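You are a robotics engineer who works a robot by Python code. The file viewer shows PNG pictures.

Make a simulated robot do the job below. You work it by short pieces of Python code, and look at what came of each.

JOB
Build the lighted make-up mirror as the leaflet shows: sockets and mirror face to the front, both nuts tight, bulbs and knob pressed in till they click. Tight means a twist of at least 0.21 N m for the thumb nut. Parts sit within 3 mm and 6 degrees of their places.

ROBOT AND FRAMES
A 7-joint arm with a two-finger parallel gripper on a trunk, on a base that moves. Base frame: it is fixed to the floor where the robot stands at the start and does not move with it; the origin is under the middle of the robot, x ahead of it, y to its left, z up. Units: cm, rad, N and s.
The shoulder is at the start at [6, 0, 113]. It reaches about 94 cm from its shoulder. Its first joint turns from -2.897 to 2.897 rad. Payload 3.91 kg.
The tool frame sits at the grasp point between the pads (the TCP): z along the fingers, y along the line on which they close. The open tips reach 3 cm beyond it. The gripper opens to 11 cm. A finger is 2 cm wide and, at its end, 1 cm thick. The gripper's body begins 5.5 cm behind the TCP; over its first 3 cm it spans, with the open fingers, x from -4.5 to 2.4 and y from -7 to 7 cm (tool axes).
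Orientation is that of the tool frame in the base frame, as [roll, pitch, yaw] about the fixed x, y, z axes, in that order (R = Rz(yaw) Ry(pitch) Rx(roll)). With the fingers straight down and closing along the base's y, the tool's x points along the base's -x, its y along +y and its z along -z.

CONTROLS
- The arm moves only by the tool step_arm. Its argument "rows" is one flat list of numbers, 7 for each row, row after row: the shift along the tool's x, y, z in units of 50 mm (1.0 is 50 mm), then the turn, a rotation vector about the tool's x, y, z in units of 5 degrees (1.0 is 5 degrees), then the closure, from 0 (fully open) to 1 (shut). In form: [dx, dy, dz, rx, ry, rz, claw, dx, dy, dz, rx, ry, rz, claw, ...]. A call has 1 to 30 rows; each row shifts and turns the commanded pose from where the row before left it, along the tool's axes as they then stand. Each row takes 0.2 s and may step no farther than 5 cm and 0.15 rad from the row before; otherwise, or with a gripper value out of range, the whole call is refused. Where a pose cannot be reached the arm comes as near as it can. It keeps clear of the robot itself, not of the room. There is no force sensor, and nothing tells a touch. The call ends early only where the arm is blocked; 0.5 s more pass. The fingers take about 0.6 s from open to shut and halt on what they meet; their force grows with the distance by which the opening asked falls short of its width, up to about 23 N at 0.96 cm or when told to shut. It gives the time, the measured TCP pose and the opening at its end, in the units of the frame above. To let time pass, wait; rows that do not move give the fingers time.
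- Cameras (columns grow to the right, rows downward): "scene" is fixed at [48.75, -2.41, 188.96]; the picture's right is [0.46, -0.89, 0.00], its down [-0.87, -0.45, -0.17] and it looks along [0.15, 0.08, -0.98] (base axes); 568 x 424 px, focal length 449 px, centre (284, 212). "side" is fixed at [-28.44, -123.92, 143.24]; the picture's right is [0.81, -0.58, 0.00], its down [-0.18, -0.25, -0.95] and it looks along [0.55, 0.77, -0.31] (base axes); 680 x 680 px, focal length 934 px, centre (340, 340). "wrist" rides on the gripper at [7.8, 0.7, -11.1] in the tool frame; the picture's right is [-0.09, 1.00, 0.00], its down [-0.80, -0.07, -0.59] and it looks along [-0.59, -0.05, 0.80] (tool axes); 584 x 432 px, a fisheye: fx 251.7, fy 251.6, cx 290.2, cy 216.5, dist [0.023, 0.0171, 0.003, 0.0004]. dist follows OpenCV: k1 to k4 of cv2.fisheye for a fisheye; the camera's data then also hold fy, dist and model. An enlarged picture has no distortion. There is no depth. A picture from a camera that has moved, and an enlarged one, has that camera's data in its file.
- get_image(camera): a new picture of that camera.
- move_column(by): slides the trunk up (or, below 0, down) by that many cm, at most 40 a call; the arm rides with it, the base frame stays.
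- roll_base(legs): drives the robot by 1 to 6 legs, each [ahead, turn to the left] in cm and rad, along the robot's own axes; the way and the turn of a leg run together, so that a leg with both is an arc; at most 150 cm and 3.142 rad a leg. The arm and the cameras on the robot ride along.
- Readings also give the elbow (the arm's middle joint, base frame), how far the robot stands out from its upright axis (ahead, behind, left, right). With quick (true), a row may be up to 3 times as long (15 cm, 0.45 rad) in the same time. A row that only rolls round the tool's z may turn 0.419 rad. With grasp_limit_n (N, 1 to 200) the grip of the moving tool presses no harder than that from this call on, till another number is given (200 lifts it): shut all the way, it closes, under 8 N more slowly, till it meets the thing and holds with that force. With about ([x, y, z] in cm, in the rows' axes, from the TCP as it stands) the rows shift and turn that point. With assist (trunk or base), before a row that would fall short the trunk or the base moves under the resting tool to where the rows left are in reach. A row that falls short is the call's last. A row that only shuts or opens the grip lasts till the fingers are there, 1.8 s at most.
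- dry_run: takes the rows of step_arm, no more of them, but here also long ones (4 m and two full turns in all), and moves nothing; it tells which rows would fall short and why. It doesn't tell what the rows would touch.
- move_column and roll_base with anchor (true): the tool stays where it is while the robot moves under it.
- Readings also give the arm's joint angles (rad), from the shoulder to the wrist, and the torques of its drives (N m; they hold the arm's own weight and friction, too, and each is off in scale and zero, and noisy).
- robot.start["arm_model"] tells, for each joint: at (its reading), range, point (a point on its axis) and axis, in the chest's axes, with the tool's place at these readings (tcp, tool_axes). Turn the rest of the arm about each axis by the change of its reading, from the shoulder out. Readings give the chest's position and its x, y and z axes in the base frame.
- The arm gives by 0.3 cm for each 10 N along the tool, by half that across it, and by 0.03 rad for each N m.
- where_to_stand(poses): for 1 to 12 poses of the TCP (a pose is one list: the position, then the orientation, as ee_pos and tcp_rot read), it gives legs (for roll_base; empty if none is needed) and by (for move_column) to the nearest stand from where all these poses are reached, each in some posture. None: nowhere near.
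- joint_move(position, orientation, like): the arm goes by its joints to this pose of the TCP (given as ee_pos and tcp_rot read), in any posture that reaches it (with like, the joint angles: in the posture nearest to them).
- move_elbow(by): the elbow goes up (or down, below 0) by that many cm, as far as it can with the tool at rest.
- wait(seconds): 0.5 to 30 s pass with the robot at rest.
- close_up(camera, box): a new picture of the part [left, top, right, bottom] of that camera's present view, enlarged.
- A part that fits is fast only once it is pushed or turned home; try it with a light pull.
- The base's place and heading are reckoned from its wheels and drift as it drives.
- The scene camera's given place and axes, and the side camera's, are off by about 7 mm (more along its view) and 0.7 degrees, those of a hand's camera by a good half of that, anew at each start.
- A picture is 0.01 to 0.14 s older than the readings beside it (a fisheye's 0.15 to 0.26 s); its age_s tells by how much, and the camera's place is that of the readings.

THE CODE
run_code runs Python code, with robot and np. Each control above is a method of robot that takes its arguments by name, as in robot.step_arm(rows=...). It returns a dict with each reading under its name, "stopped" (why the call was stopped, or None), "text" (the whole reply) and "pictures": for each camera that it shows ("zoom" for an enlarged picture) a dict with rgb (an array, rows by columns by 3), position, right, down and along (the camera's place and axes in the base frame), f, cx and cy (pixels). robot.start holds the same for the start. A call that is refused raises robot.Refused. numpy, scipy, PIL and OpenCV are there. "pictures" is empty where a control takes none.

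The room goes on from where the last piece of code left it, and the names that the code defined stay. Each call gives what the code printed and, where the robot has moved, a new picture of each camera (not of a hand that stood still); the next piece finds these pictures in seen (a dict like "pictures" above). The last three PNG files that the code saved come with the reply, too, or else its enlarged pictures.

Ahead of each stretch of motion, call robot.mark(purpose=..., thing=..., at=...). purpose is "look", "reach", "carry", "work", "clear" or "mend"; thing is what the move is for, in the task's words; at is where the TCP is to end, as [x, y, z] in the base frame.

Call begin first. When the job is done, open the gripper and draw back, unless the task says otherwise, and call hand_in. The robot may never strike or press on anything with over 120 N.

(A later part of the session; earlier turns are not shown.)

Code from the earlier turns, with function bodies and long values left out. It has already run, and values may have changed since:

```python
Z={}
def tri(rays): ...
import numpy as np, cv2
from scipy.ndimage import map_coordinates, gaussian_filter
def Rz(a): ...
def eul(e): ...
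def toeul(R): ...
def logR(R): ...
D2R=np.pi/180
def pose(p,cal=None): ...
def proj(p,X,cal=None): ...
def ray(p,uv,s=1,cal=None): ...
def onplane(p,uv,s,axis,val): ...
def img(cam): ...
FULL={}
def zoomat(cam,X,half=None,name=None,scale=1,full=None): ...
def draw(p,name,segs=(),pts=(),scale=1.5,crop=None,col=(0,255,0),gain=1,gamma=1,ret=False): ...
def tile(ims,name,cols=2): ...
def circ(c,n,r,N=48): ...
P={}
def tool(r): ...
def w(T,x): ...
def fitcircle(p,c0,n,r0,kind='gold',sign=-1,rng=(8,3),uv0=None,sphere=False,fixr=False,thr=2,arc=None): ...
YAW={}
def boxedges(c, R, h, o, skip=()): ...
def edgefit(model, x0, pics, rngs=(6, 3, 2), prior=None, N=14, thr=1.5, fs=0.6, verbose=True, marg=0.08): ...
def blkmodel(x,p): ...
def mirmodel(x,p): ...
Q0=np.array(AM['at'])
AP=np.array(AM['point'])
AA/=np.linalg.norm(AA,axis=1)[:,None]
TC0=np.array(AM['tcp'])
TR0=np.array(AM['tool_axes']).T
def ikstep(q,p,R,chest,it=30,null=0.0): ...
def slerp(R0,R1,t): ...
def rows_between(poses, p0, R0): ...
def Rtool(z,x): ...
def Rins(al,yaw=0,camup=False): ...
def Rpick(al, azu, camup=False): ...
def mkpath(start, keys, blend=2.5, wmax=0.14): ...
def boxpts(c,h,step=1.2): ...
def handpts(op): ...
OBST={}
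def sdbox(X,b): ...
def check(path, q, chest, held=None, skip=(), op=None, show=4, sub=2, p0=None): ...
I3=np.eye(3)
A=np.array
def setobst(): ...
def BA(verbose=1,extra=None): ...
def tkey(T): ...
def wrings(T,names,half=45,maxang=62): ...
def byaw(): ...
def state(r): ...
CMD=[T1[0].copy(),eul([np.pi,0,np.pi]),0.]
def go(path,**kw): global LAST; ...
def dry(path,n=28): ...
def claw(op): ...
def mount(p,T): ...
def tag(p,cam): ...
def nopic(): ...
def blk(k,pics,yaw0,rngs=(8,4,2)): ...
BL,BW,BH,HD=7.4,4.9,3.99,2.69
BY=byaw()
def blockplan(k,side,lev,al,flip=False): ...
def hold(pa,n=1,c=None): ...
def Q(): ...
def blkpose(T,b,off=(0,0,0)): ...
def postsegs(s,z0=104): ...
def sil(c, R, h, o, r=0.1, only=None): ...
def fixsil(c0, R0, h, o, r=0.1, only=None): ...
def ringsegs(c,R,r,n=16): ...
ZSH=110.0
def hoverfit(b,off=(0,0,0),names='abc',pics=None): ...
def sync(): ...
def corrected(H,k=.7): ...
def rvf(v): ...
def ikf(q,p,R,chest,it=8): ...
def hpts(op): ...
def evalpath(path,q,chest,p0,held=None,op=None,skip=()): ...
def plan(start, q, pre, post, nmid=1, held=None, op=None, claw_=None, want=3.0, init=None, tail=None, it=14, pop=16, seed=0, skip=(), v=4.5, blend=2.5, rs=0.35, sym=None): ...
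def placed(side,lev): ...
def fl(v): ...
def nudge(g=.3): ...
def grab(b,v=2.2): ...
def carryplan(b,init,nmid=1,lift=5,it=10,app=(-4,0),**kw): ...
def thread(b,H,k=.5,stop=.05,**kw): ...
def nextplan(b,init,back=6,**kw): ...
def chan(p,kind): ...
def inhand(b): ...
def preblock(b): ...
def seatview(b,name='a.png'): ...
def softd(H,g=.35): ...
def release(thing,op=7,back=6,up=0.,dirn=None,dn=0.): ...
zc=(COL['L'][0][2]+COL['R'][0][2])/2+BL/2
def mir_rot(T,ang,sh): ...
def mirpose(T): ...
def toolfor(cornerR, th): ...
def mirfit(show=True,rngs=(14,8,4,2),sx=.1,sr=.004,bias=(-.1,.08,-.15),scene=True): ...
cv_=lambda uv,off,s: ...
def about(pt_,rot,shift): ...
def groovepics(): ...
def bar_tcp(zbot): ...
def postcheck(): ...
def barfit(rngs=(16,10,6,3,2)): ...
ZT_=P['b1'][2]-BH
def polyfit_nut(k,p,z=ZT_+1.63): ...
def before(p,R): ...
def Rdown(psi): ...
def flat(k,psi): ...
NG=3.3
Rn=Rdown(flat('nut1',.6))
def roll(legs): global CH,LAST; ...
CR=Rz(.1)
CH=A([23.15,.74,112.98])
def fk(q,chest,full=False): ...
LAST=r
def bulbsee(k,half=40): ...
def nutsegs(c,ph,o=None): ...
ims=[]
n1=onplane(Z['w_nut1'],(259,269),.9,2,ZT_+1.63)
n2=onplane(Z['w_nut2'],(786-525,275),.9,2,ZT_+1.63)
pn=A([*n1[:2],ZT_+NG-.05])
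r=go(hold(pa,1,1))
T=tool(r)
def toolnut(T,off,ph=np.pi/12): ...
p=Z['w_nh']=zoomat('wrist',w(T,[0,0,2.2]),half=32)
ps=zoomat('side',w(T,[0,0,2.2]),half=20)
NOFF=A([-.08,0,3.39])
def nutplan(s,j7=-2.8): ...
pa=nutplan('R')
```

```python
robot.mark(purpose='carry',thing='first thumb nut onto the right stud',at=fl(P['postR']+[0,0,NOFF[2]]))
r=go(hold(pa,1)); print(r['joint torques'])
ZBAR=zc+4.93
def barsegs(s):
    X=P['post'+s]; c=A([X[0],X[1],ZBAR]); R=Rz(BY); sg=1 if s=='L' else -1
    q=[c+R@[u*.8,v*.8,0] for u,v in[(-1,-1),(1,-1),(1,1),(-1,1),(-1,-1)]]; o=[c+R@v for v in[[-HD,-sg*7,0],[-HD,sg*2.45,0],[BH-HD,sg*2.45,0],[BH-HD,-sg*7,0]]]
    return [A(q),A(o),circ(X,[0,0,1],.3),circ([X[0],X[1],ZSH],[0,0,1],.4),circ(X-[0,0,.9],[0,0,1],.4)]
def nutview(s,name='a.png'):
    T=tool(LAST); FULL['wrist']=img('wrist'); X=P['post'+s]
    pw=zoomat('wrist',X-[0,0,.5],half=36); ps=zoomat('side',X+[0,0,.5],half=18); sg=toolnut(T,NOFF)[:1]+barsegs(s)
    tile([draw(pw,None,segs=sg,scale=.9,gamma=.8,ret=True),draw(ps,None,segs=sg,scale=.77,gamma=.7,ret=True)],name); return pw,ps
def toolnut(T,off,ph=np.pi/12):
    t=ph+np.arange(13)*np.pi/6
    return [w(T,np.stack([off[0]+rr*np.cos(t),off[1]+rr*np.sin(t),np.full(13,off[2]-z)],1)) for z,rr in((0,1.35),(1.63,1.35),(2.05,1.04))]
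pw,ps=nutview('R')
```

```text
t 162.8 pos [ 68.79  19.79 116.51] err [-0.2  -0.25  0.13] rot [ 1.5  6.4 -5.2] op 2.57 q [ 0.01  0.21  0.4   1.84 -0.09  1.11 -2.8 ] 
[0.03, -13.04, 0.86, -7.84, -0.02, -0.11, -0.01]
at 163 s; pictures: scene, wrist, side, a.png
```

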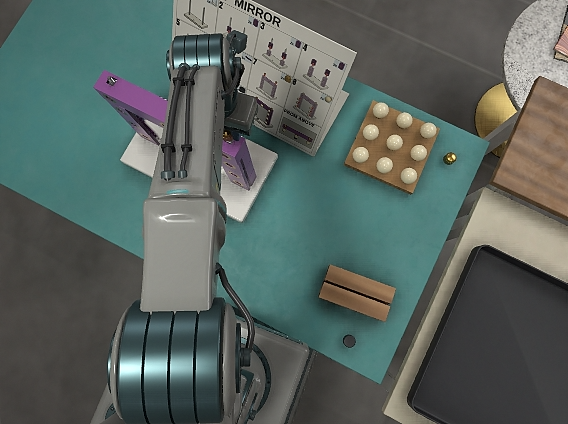

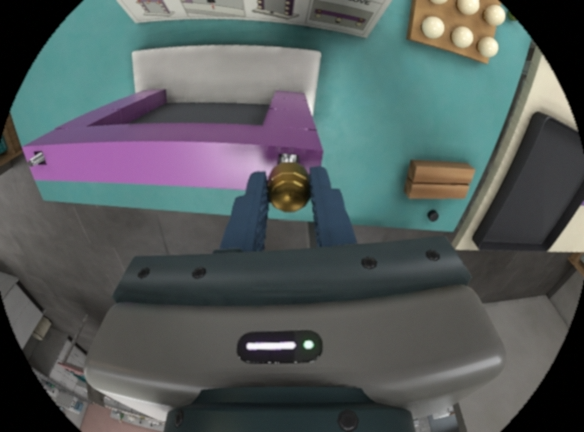

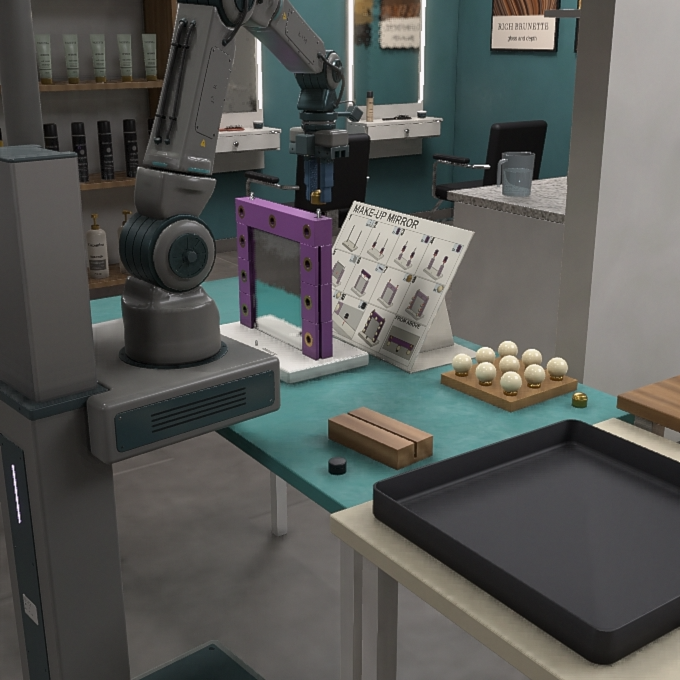

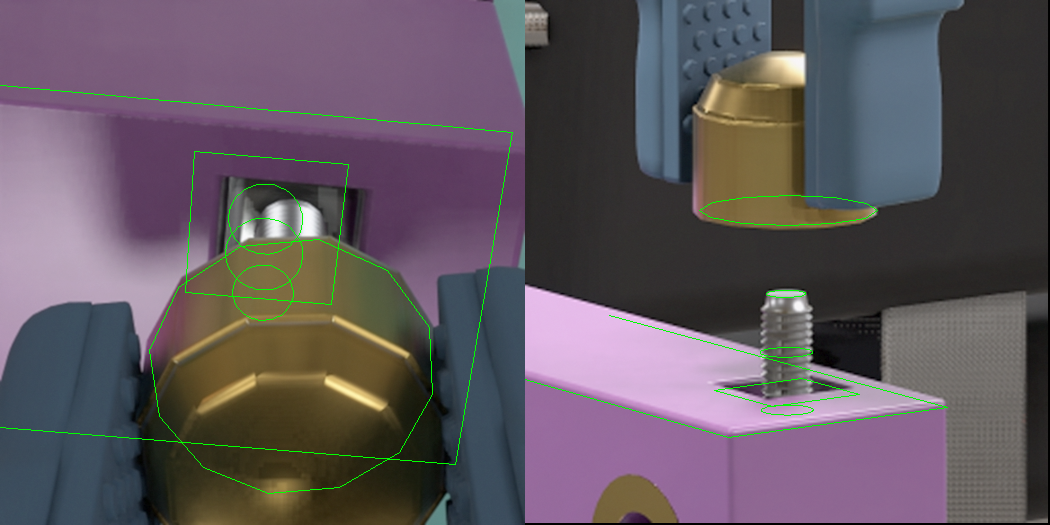

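```python
p1=CMD[0]+[-.04,0,0]; pa=mkpath(CMD,[(p1-[0,0,1.0],None,1,.8),(p1-[0,0,1.74],None,1,.35)],blend=1)
r=go(hold(pa,1)); print(r['joint torques'])
def nutside(s,name='a.png',scale=.6):
    X=P['post'+s]; ps=zoomat('side',X,half=18)
    draw(ps,name,segs=[circ([X[0],X[1],z],[0,0,1],1.35)[::1] for z in(ZBAR,)],scale=scale,gamma=.7); return ps
ps=nutside('R')
```

```text
t 164.1 pos [ 69.15  20.03 114.7 ] err [ 0.2  -0.01  0.06] rot [ 1.5  6.4 -6.2] op 2.57 q [ 0.01  0.23  0.4   1.87 -0.1   1.06 -2.79] 
[-0.41, -14.08, 1.05, -7.55, 0.0, -0.12, 0.06]
at 164 s; pictures: scene, wrist, side, a.png
```

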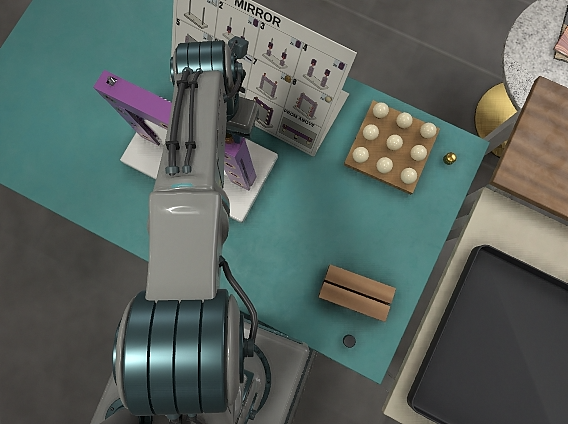

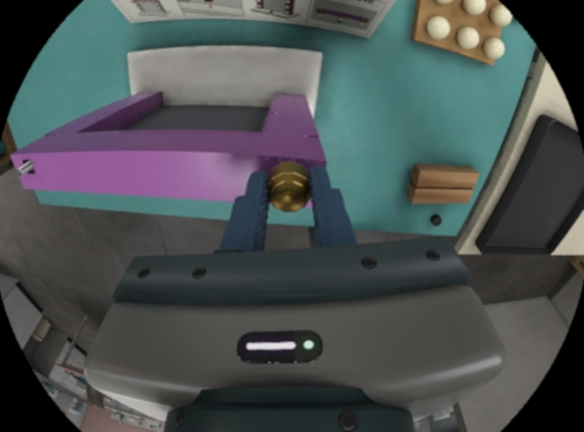

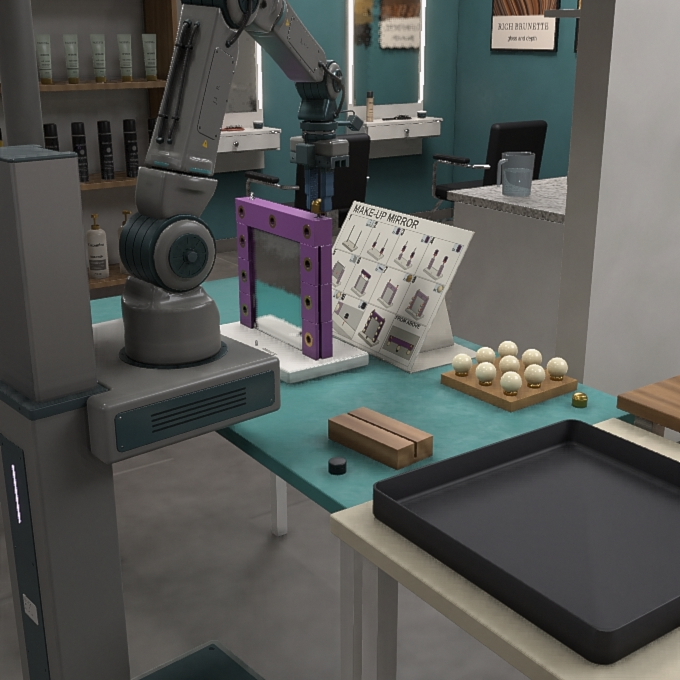

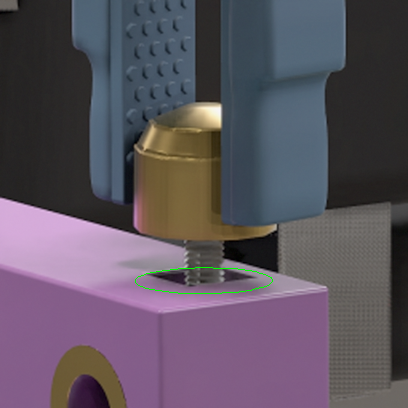

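```python
def gap(s):
    # height of the nut's underside above the bar, from the side camera (front edge of the underside)
    X=P['post'+s]; ps=zoomat('side',X,half=18); o=pose(ps)[0]; d=(X-o)*[1,1,0]; d/=np.linalg.norm(d); n=A([d[1],-d[0],0]); I=np.asarray(ps['rgb']).astype(float); gold=I[...,0]-I[...,2]; out=[]
    zs=np.arange(ZBAR-.3,ZBAR+2.2,.01)
    for l in(-.95,-.7,.7,.95):
        Xp=A([X[0],X[1],0])+n*l-d*np.sqrt(1.31**2-l*l); uv=proj(ps,Xp+zs[:,None]*[0,0,1]); v=map_coordinates(gold,[uv[:,1]-.5,uv[:,0]-.5],order=1)
        k=np.where(v>max(12,.45*v.max()))[0]; out.append(round(zs[k[0]]-ZBAR,2) if len(k) and v.max()>20 else None)
    return out
print(gap('R'))
for i in range(2):
    r=go(mkpath(CMD,[(CMD[0]-[0,0,.35],None,1,.35)],blend=1)); tq=r['joint torques']; print(tq,gap('R'))
    if tq[1]>-12.8: break
ps=nutside('R')
```

```text
[np.float64(1.06), np.float64(1.06), np.float64(1.03), np.float64(1.03)]
t 164.8 pos [ 69.07  19.94 114.49] err [ 0.12 -0.1   0.2 ] rot [ 1.5  6.4 -6.2] op 2.57 q [ 0.01  0.24  0.4   1.87 -0.1   1.05 -2.79] 
[-0.63, -13.48, 1.03, -7.77, -0.04, -0.07, 0.08] [np.float64(0.77), np.float64(0.77), np.float64(0.73), np.float64(0.73)]
t 165.4 pos [ 68.99  19.98 114.43] err [ 0.04 -0.06  0.49] rot [-0.5  6.  -6.2] op 2.56 q [ 0.01  0.24  0.4   1.87 -0.1   1.05 -2.78] 
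[-0.93, -10.99, 0.97, -6.83, -0.04, -0.59, 0.07] [np.float64(0.62), np.float64(0.62), np.float64(0.61), np.float64(0.6)]
at 165 s; pictures: scene, wrist, side, a.png
```

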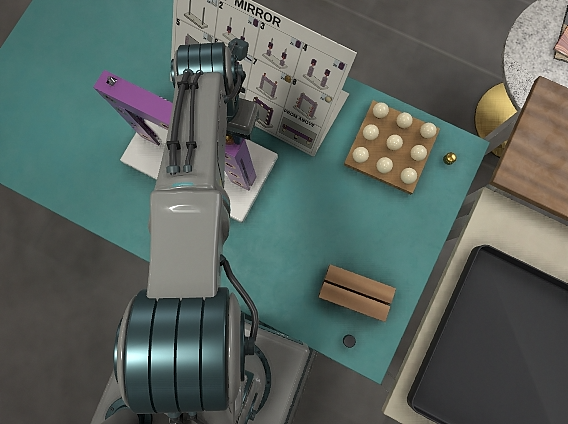

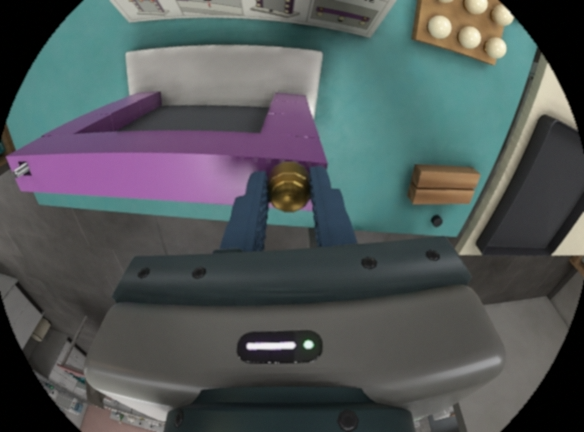

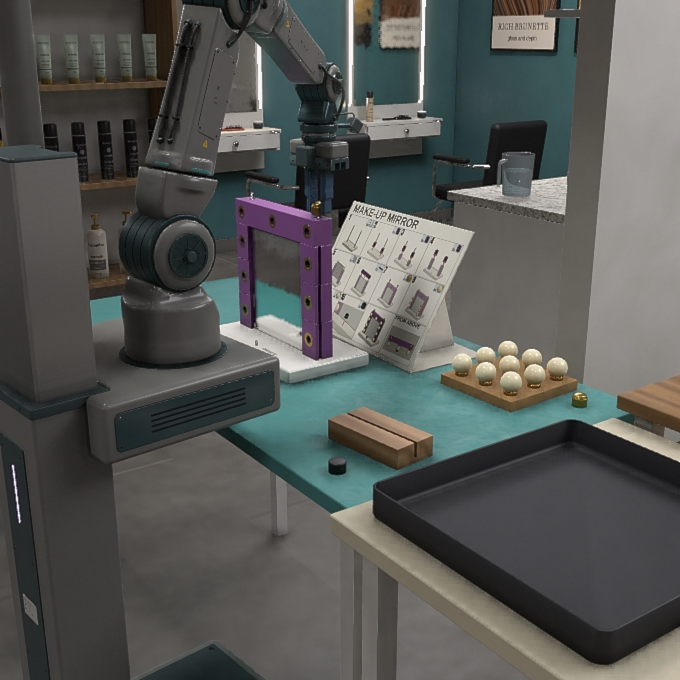

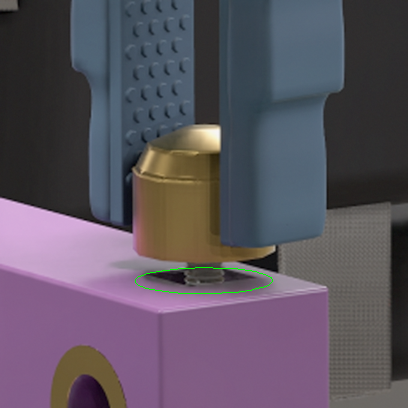

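```python
def spin(ang,c=None,step=.4,pre=(),post=(),**kw):
    # pure rolls about the tool's z (clockwise from above if >0), about the nut's axis
    global LAST
    n=int(np.ceil(abs(ang)/step-1e-9)); c=CMD[2] if c is None else c; a=ang/n; rows=[]
    for dz,cc in pre: rows+=[0,0,dz/5,0,0,0,cc]
    rows+=[0,0,0,0,0,a/(5*D2R),c]*n
    for dz,cc in post: rows+=[0,0,dz/5,0,0,0,cc]
    ab=[float(NOFF[0]),0.,0.]
    r=robot.step_arm(rows=fl(rows),about=ab,**kw); LAST=r
    pv=CMD[0]+CMD[1]@ab+CMD[1][:,2]*sum(d for d,_ in list(pre)+list(post)); CMD[1]=CMD[1]@Rz(ang); CMD[0]=pv-CMD[1]@ab; CMD[2]=rows[-1]
    T=tool(r); print('t',r['clock'],'err',(T[0]-CMD[0]).round(2),'rot',(logR(T[1]@CMD[1].T)*1000).round(1),'op',r['opening'],'q',np.round(r['joint angles'],2),'tq',r['joint torques'],r['stopped'] or '')
    return r
def gp(s): return [float(v) for v in gap(s) if v is not None]
robot.mark(purpose='work',thing='first thumb nut, screw it down',at=fl(CMD[0]))
spin(np.pi); print(gp('R')); ps=nutside('R')
```

```text
t 167.5 err [-0.03  0.    0.36] rot [0.8 4.2 2.4] op 2.56 q [-0.33  0.22  0.    1.88  0.    1.04  0.26] tq [-0.5, -11.6, -0.05, -7.14, 0.0, -0.68, 0.07] 
[0.57, 0.57, 0.55, 0.55]
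at 167 s; pictures: scene, wrist, side, a.png
```

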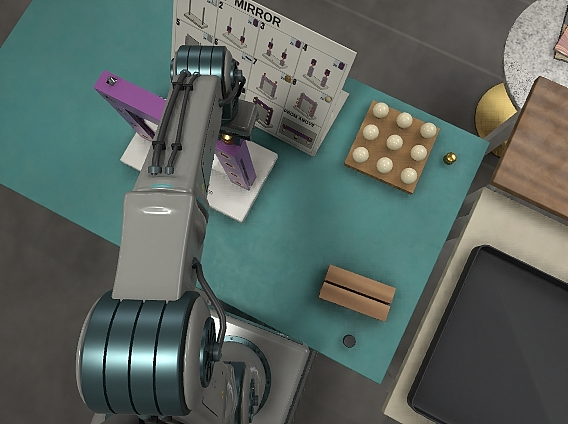

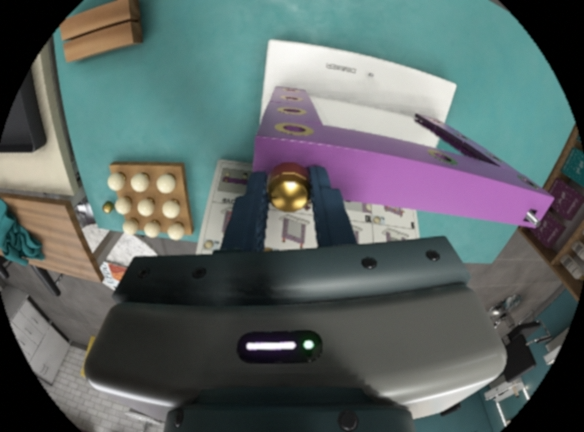

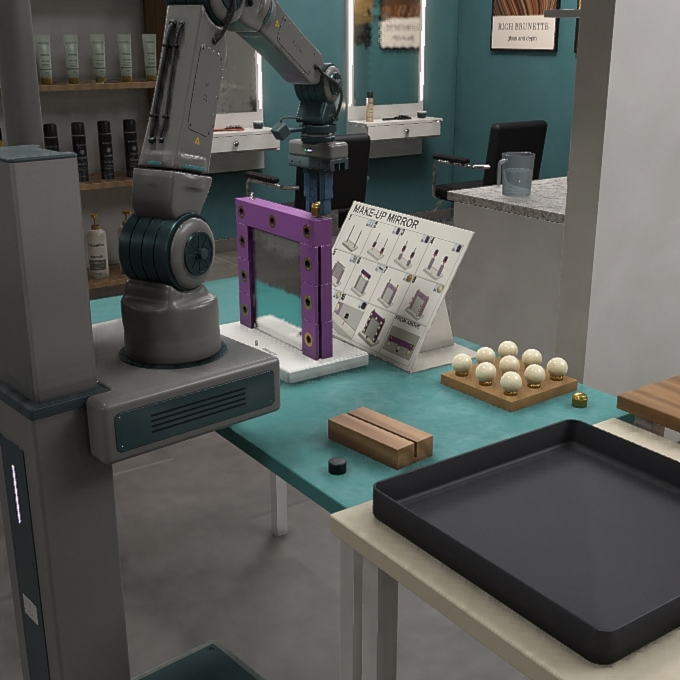

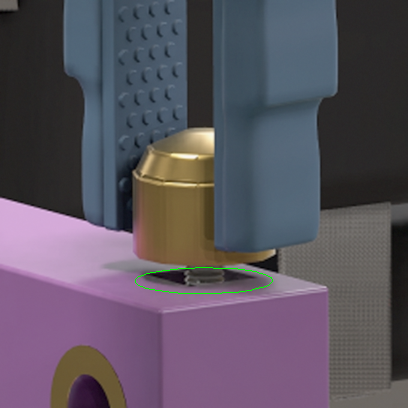

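```python
spin(150*D2R); print(gp('R')); nopic()
```

```text
t 169.2 err [-0.07 -0.05  0.21] rot [ 0.2 -1.1 -2.8] op 2.56 q [-0.67  0.24 -0.39  1.88  0.1   1.04  2.78] tq [-0.02, -11.98, -1.49, -8.17, -0.06, -0.68, 0.04] 
[0.51, 0.51, 0.51, 0.49]
at 169 s; pictures: scene, wrist, side, z.png
```

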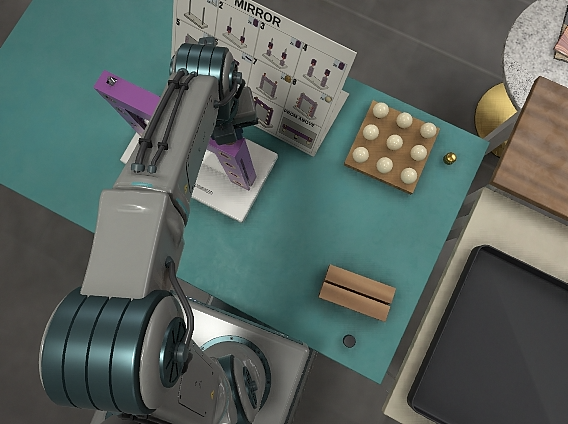

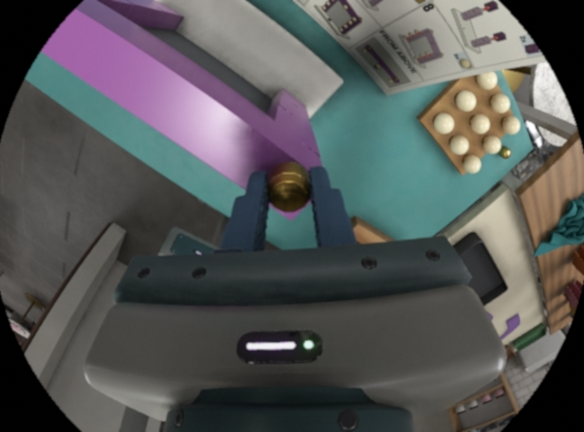

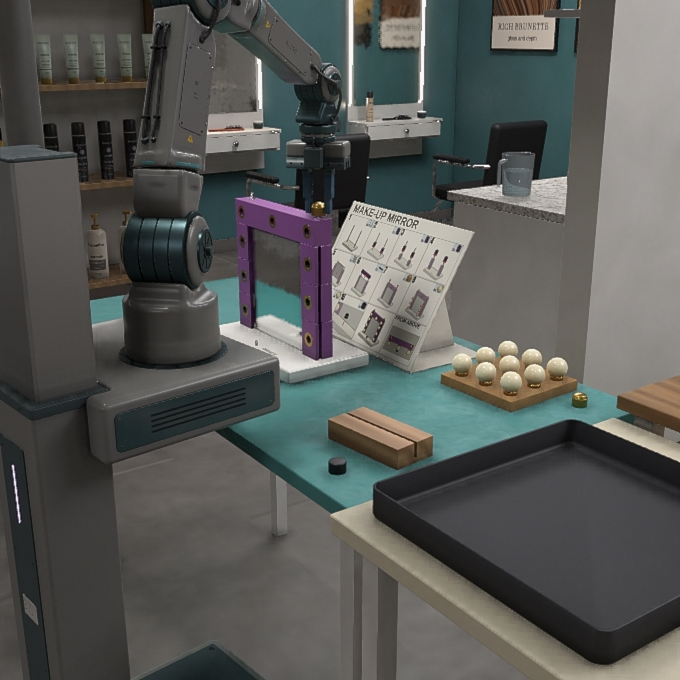

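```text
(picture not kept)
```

```python
def regrip(ang=330,dz=.1,**kw): return spin(-ang*D2R,c=claw(3.8),step=.41,pre=[(0,claw(3.8))]+([(dz,claw(3.8))] if dz else []),post=[(0,1)],**kw)
for i in range(3):
    regrip(dz=0 if i==0 else .11); spin(330*D2R,c=1,step=.41); g=gp('R'); print('gap',g)
    if np.median(g)<.17 or LAST['joint torques'][6]>.2: break
ps=nutside('R')
```

```text
t 173.6 err [ 0.09 -0.03  0.32] rot [-3.9  1.3 -3.2] op 2.67 q [ 0.01  0.24  0.41  1.88 -0.11  1.05 -2.78] tq [-0.45, -13.34, 0.9, -7.54, 0.09, -0.01, 0.11] 
t 177.3 err [-0.01 -0.05  0.07] rot [-3.8  2.  -7.8] op 2.61 q [-0.66  0.24 -0.38  1.88  0.1   1.04  2.79] tq [-0.65, -15.14, -0.96, -9.43, 0.06, -0.74, 0.06] 
gap [0.39, 0.38, 0.4, 0.39]
t 181.8 err [-0.04 -0.21  0.14] rot [0.  3.1 5.8] op 2.7 q [ 0.03  0.24  0.42  1.88 -0.12  1.04 -2.78] tq [0.68, -13.52, 0.0, -7.64, -0.31, 0.02, 0.07] 
t 185.3 err [-0.03  0.02  0.08] rot [-1.3 -2.4 -3.8] op 2.7 q [-0.67  0.24 -0.38  1.89  0.1   1.03  2.79] tq [-0.01, -15.11, -1.06, -8.59, 0.05, -0.28, -0.03] 
gap [0.29, 0.29, 0.29, 0.27]
t 189.8 err [-0.03  0.01  0.21] rot [-2.4 -1.5  1.8] op 2.6 q [ 0.03  0.24  0.42  1.89 -0.12  1.03 -2.78] tq [-0.51, -13.3, 1.01, -7.56, 0.1, -0.09, 0.1] 
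t 193.4 err [-0.08 -0.13  0.11] rot [ 1.1 -0.4  1.2] op 2.6 q [-0.66  0.24 -0.38  1.89  0.1   1.03  2.78] tq [-0.19, -15.11, -0.78, -8.93, -0.13, -0.27, 0.05] 
gap [0.18, 0.22, 0.31, 0.15]
at 193 s; pictures: scene, wrist, side, a.png
```

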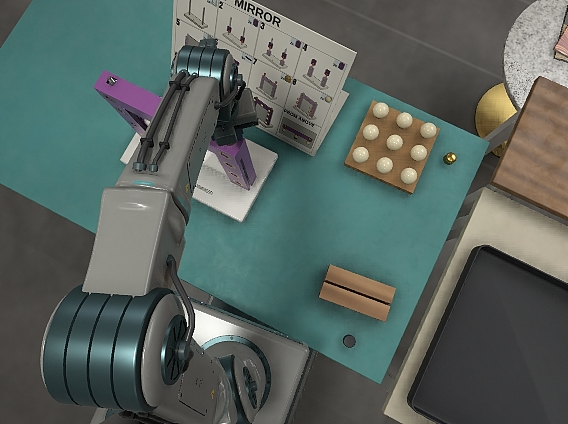

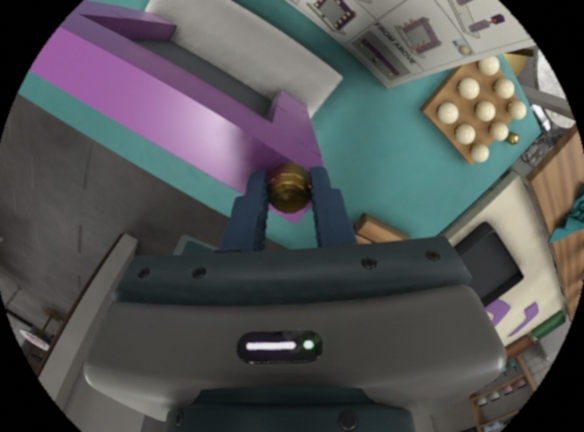

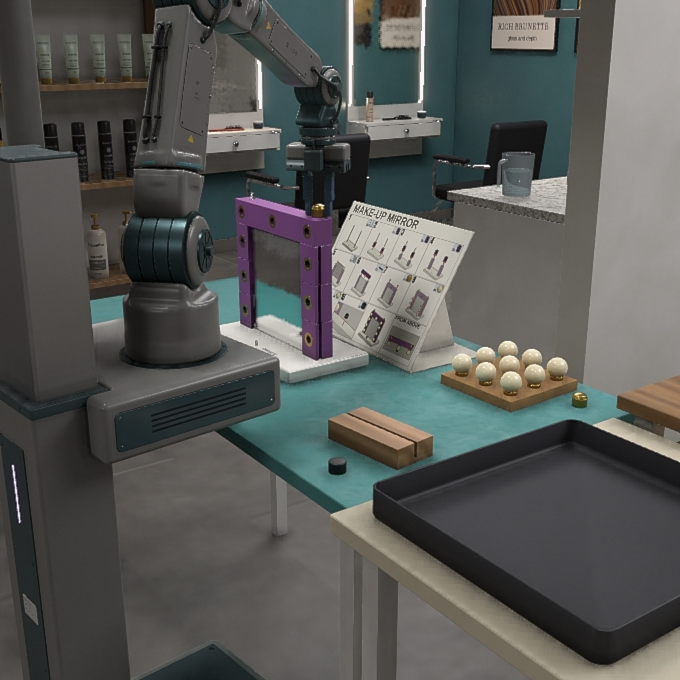

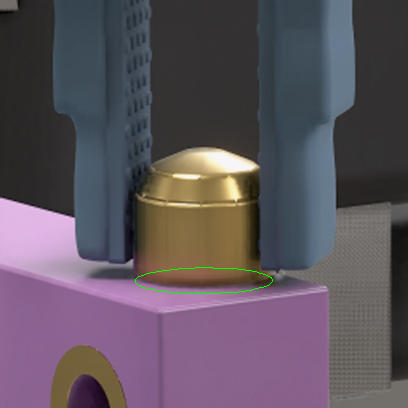

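```python
regrip(dz=.08,grasp_limit_n=14)
for a in(165,55,55,55):
    spin(a*D2R,c=1,step=.41)
    if LAST['joint torques'][6]>.2: break
print(gp('R')); ps=nutside('R')
```

```text
t 198.8 err [-0.08 -0.14  0.18] rot [ 1.1 -2.8 -0.2] op 2.68 q [ 0.04  0.24  0.43  1.89 -0.12  1.03 -2.78] tq [-0.79, -13.32, 1.13, -7.74, -0.14, 0.01, 0.09] 
t 200.9 err [-0.03 -0.12  0.03] rot [-0.6 -2.5  3.6] op 2.73 q [-0.29  0.22  0.05  1.9  -0.01  1.02  0.  ] tq [-0.74, -14.19, 0.73, -6.49, 0.28, 0.29, 0.23] 
[0.15, 0.26, 0.13]
at 201 s; pictures: scene, wrist, side, a.png
```

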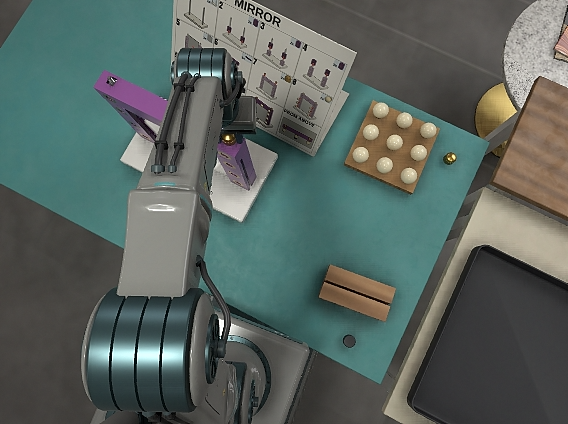

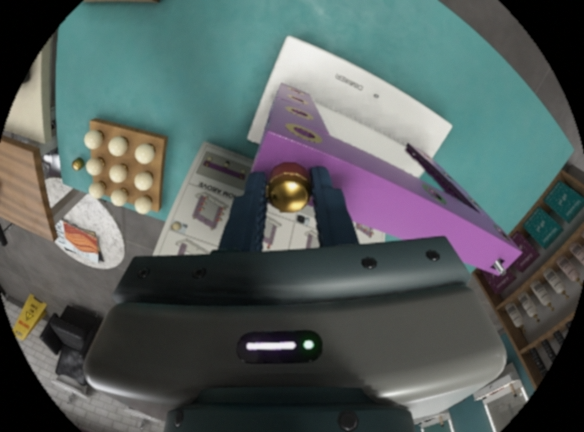

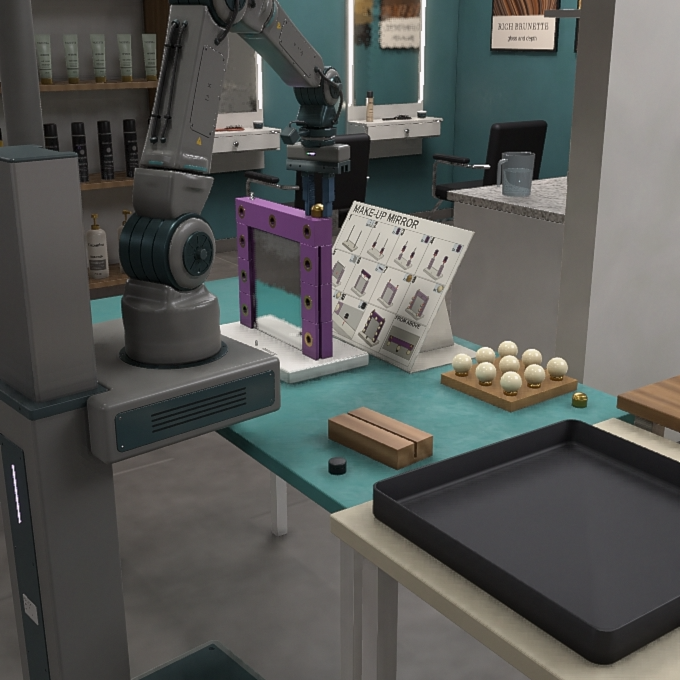

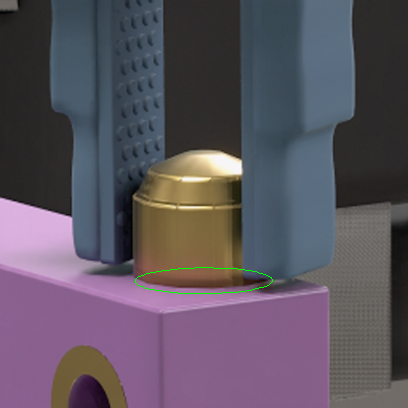

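```python
def nutzoom():
    T=tool(LAST); FULL['wrist']=img('wrist'); return draw(zoomat('wrist',w(T,[0,0,2.0]),half=30),None,scale=.5,gamma=.8,ret=True)
ims=[nutzoom()]
for i in range(3):
    spin(20*D2R,c=1,step=.18,grasp_limit_n=200); ims.append(nutzoom())
    if LAST['joint torques'][6]>.42: break
tile(ims,'a.png',4)
```

```text
t 201.8 err [-0.04 -0.14  0.04] rot [-2.5 -1.2  0.7] op 2.65 q [-0.33  0.22  0.01  1.89 -0.    1.02  0.35] tq [-0.56, -13.69, 0.22, -8.11, 0.05, -0.09, 0.09] 
t 202.7 err [-0.02 -0.15  0.07] rot [-1.8 -0.6  4.6] op 2.59 q [-0.42  0.22 -0.09  1.89  0.02  1.03  0.67] tq [-1.19, -13.73, 0.45, -8.34, 0.69, -0.18, 0.34] 
t 203.5 err [ 0.02 -0.08  0.17] rot [-5.7  1.5  1.6] op 2.72 q [-0.46  0.23 -0.14  1.89  0.03  1.03  1.02] tq [-0.38, -13.89, -0.11, -8.05, 0.31, -0.13, 0.12]
at 203 s; pictures: scene, wrist, side, a.png
```

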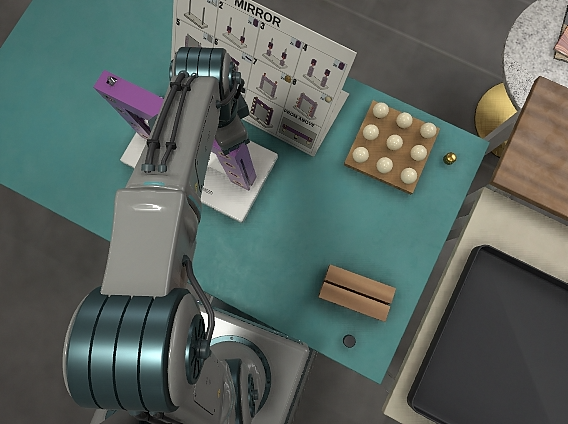

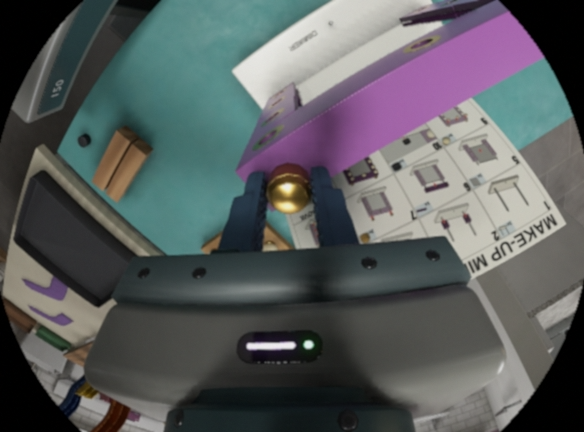

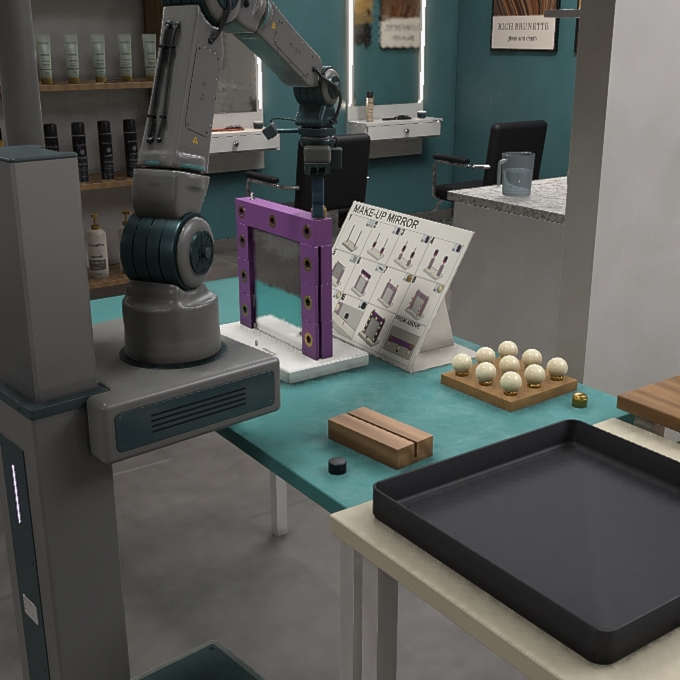

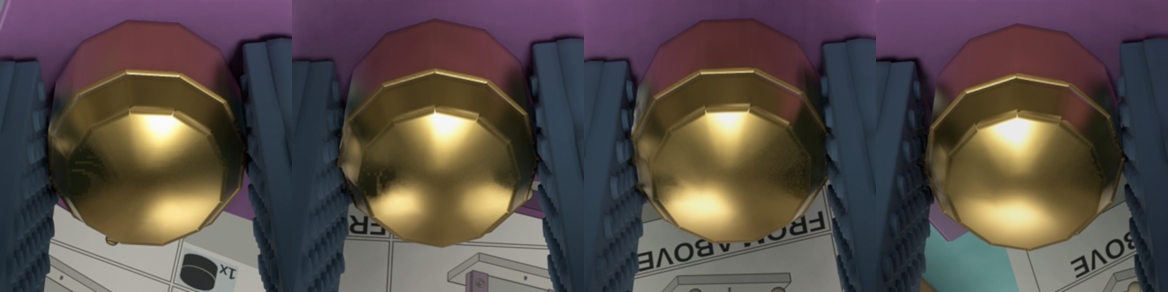

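```python
spin(21*D2R,c=1,step=.19); tq=[LAST['joint torques'][6]]
for i in range(3): r=robot.wait(seconds=.5); LAST=r; tq.append(r['joint torques'][6])
print(tq); ims=[ims[-1],nutzoom()]; tile(ims,'a.png')
```

```text
t 204.2 err [ 0.05 -0.1   0.17] rot [-5.1  2.1  5.1] op 2.57 q [-0.5   0.23 -0.18  1.89  0.04  1.03  1.36] tq [-0.76, -13.66, -0.12, -8.73, 0.34, -0.53, 0.31] 
[0.31, 0.21, 0.11, 0.14]
at 206 s; pictures: scene, wrist, side, a.png
```

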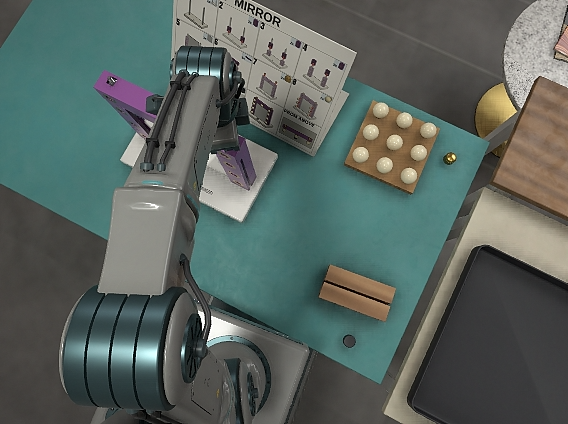

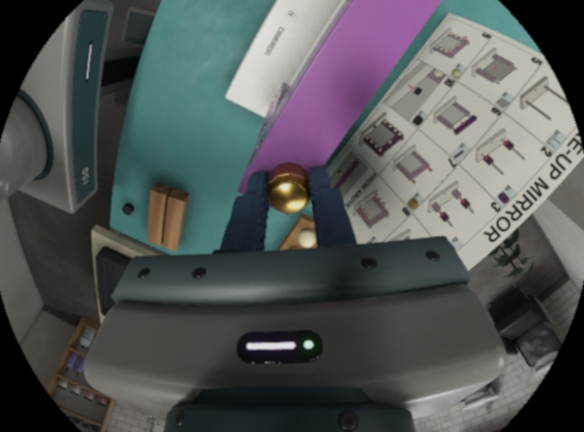

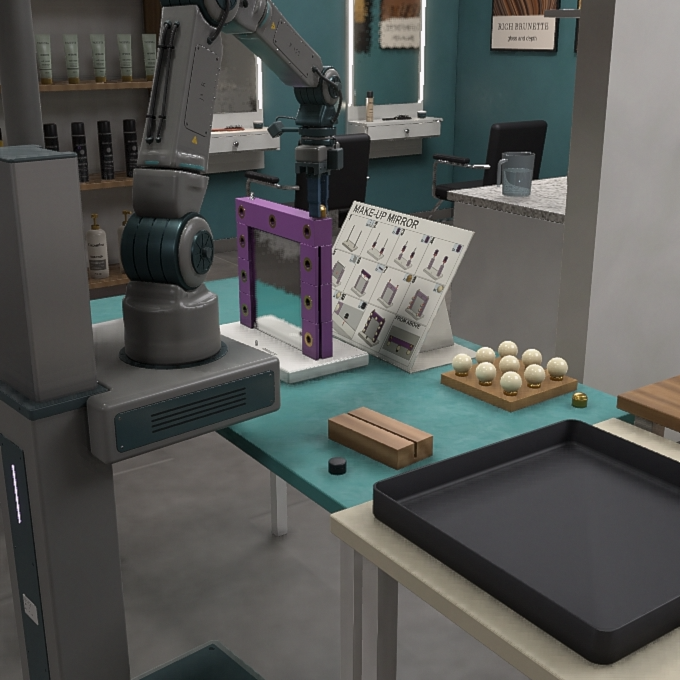

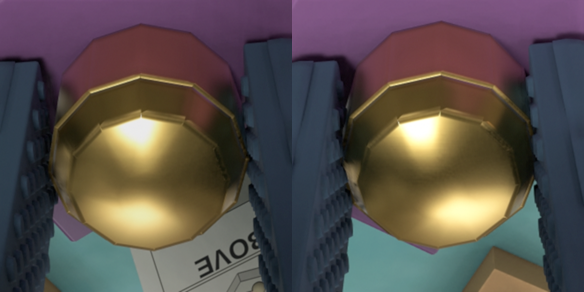

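```python
print(LAST['opening'],LAST['joint angles'],LAST['tcp_rot'])
T=tool(LAST); FULL['wrist']=img('wrist'); pw=zoomat('wrist',w(T,[0,0,2.0]),half=30); ps=zoomat('side',P['postR']-[0,0,.7],half=14)
X=P['postR']; c=A([X[0],X[1],0]); R=Rz(BY)
def m(x,p): 
    z=ZBAR+x[0]; return [(c+R@[BH-HD-.03+x[1],3,z-.0],c+R@[BH-HD-.03+x[1],9,z-.0])]
pb=zoomat('side',X+[0,4,-1.5],half=28); x=edgefit(m,[0,0],[pb],rngs=(8,3),prior=lambda x:[x[1]/.001]); print('bar top',ZBAR+x[0])
tile([draw(pw,None,segs=toolnut(T,[-.08,0,3.3])[1:2],scale=.85,gamma=.8,ret=True),draw(ps,None,scale=.73,gamma=.7,ret=True)],'a.png')
```

```text
2.58 [-0.497, 0.232, -0.182, 1.887, 0.045, 1.033, 1.367] [-3.135, 0.002, 2.175]
  n 9 med 0.1 inl 1.0
bar top 110.40448713273324
at 206 s; pictures: a.png
```

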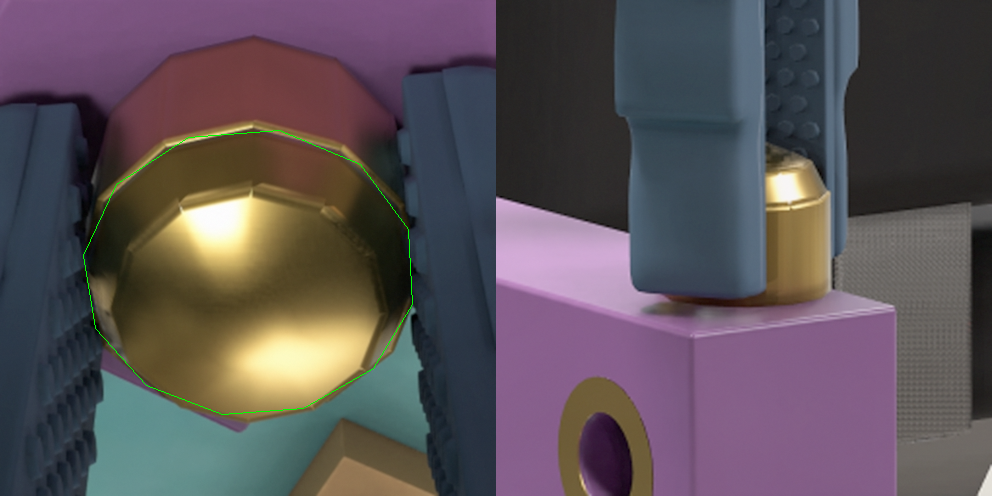

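```python
ZBAR=110.39; OBST['nutR']=(A([*P['postR'][:2],111.4]),I3,A([1.4,1.4,1.1]))
Rn=Rdown(flat('nut2',.3)); pn=A([*n2[:2],ZT_+NG-.1])
st=(CMD[0]+[0,0,4.5],CMD[1],claw(4.5)); q_=ikstep(Q(),st[0],st[1],CH)[0]
pa,q1=plan(st,q_,[],[(pn+[0,0,7.5],Rn,claw(4.5),3.5)],tail=[(pn,None,None,3)],init=[(A([80,0,110]),slerp(st[1],Rn,.5))],it=6); check(pa,q_,CH)
release('first thumb nut',op=4.5,back=4.5); nudge(); robot.mark(purpose='reach',thing='second thumb nut',at=fl(pn))
r=go(hold(pa,2)); nudge(); FULL['wrist']=img('wrist')
for k in('bulb12','bulb22'):
    p,f,a,b_=bulbsee(k); print(k,f['n'],round(f['r'],3),a-P[k],b_-P[k])
def nutsegs(c,ph):
    t=ph+np.arange(13)*np.pi/6
    return [np.stack([c[0]+rr*np.cos(t),c[1]+rr*np.sin(t),np.full(13,c[2]+z)],1) for z,rr in((1.63,1.35),(2.05,1.04))]
p=Z['w_nut2']=zoomat('wrist',n2,half=25); draw(p,'a.png',segs=nutsegs([*n2[:2],ZT_],YAW['nut2']-np.pi/12),scale=.8,gamma=.8)
```

```text
cost 23.9 rows 18 short 0.0 margin 0.38 j 4 maxstep 0.15 err 0.002 qend [ 0.44  1.25 -0.    0.73  0.    1.16 -0.51] tail [ 0.44  1.36 -0.    0.68  0.    1.1  -0.51]
  rows 18 ikerr 0.0001 q [ 0.44  1.25 -0.    0.73  0.    1.16 -0.51] margin 0.7 j 4 maxstep 0.15
    [(1.75, 'finger', 'nutR', 1), (2.05, 'finger', 'bulbs', 16), (2.72, 'finger', 'postR', 1), (3.02, 'finger', 'topbar', 2)]
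t 207.3 pos [ 68.94  19.95 118.35] err [ 0.12 -0.14  0.21] rot [-2.4 -3.6  4.1] op 4.46 q [-0.5   0.18 -0.18  1.81  0.03  1.15  1.38] 
t 211.4 pos [ 95.71 -22.59  90.43] err [-0.09 -0.01 -0.21] rot [ 0.4  7.2 -0.9] op 4.46 q [ 0.45  1.25  0.    0.74 -0.01  1.16 -0.5 ] 
bulb12 72 1.908 [ 0.    -0.252  0.   ] [ 0.016 -0.222 -0.063]
bulb22 51 1.904 [-0.019 -0.268  0.   ] [ 0.039 -0.221 -0.097]
at 211 s; pictures: scene, wrist, side, a.png
```

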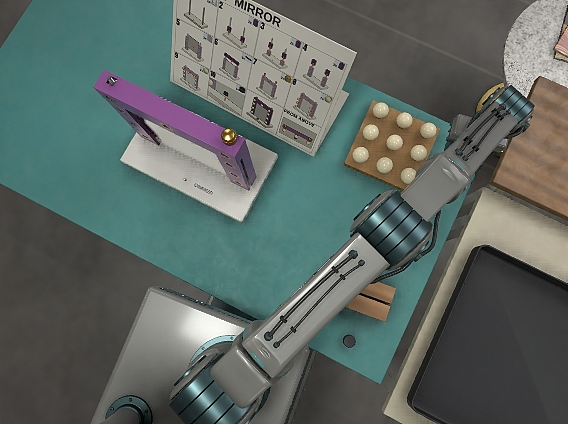

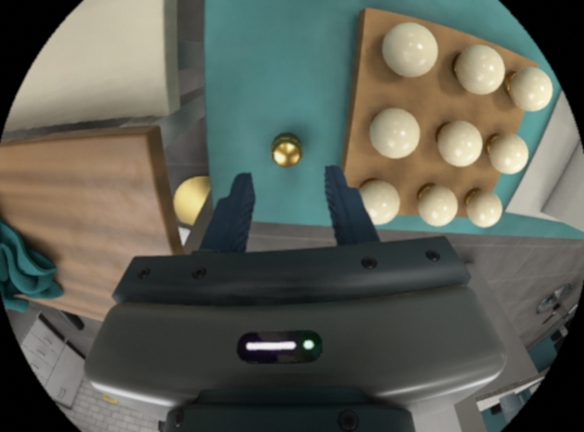

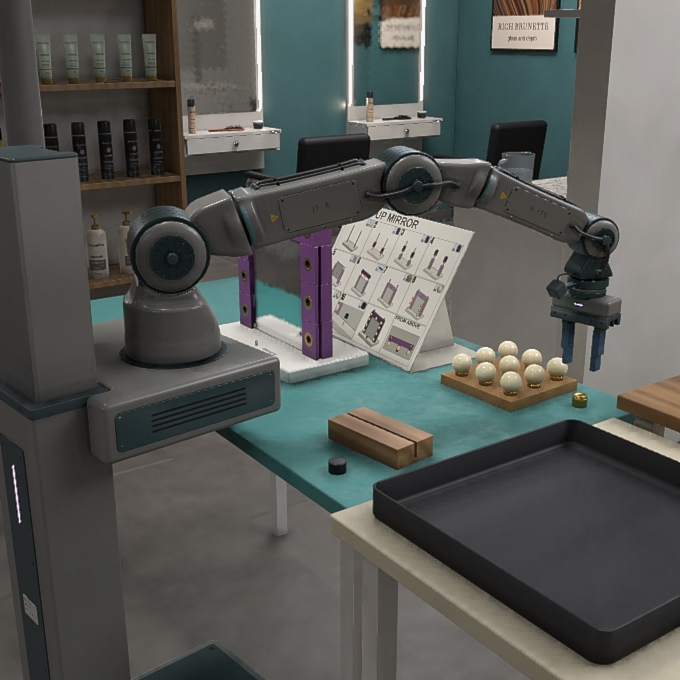

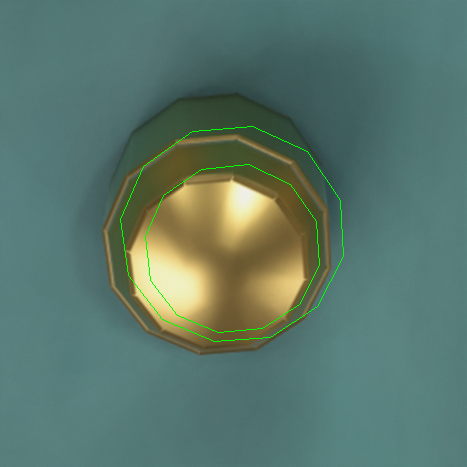

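```python
Xc,e=tri([ray(FULL['scene'],(490,185)),ray(FULL['side'],(617,397))]); print('wood corner',Xc,e,onplane(FULL['wrist'],(160,128),1,2,Xc[2]))
assert Xc[1]<-30.5 or Xc[2]<86.5
T=tool(LAST); n2=onplane(Z['w_nut2'],(217,245),.8,2,ZT_+1.63+.08); print(n2)
pn=CMD[0]+(n2-T[0])*[1,1,0]; pn[2]=ZT_+NG-.05; print(pn)
pa=mkpath(CMD,[(pn+[0,0,4.5],Rn,claw(4.2),2.5),(pn,None,claw(4),2)],blend=1.5)
r=go(hold(pa,1,1)); T=tool(r); FULL['wrist']=img('wrist'); OBST.pop('nut2')
p=Z['w_nh']=zoomat('wrist',w(T,[0,0,2.2]),half=32); draw(p,'a.png',segs=toolnut(T,[0,0,NG]),scale=.8,gamma=.8)
NOFF=A([0,0,3.3])
def nutplan(s,j7=-2.8):
    top=P['post'+s]; q=Q().copy()
    hv=top+[.08,-.08,1.0+NOFF[2]]; psi0=toeul(CMD[1]@Rdown(0).T)[2]; psi=psi0+(q[6]-j7)+(np.arctan2(hv[1]-1.3,hv[0]-29.1)-np.arctan2(CMD[0][1]-1.3,CMD[0][0]-29.1))
    for it in range(3):
        f=lambda t:Rdown(psi0+(psi-psi0)*t)
        keys=[(CMD[0]+[-1,0,6],f(.04),1,3.5),(A([80,-6,113]),f(.36),1,4.8),(A([71,18,120]),f(.68),1,4.8),(hv+[0,-3,3],f(.98),1,4.8),(hv+[0,0,2],f(1),1,2.5),(hv,None,1,1.8)]
        pa=mkpath(CMD,keys,wmax=.145,blend=2); CL,qs,err=evalpath(pa,Q(),CH,tuple(CMD),op=2.6); psi+=qs[-1][6]-j7
    check(pa,Q(),CH,op=2.6,held=boxpts([0,0,2.4],[1.4,1.4,1]),skip=[('held','table')],show=6); return pa
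pa=nutplan('L',-2.6)
```

```text
wood corner [ 92.477 -32.666  85.52 ] [0.3416251435545936, 0.3416251435546105] [ 92.775 -31.819  85.52 ]
[ 95.866 -22.768  81.649]
[ 95.932 -22.761  83.189]
t 213.3 pos [ 95.79 -22.89  83.16] err [-0.14 -0.13 -0.03] rot [-0.7  0.9 -3.9] op 2.72 q [ 0.45  1.39  0.    0.66 -0.01  1.1  -0.5 ] 
  rows 30 ikerr 0.0001 q [-0.24  0.74  0.88  1.25 -0.56  1.4  -2.6 ] margin 0.4 j 7 maxstep 0.16
    [(0.65, 'finger', 'table', 0), (0.89, 'held', 'postL', 29), (1.32, 'finger', 'postL', 29), (2.02, 'finger', 'bulbs', 2), (2.35, 'held', 'bulbs', 3), (2.42, 'held', 'topbar', 29)]
at 213 s; pictures: scene, wrist, side, a.png
```

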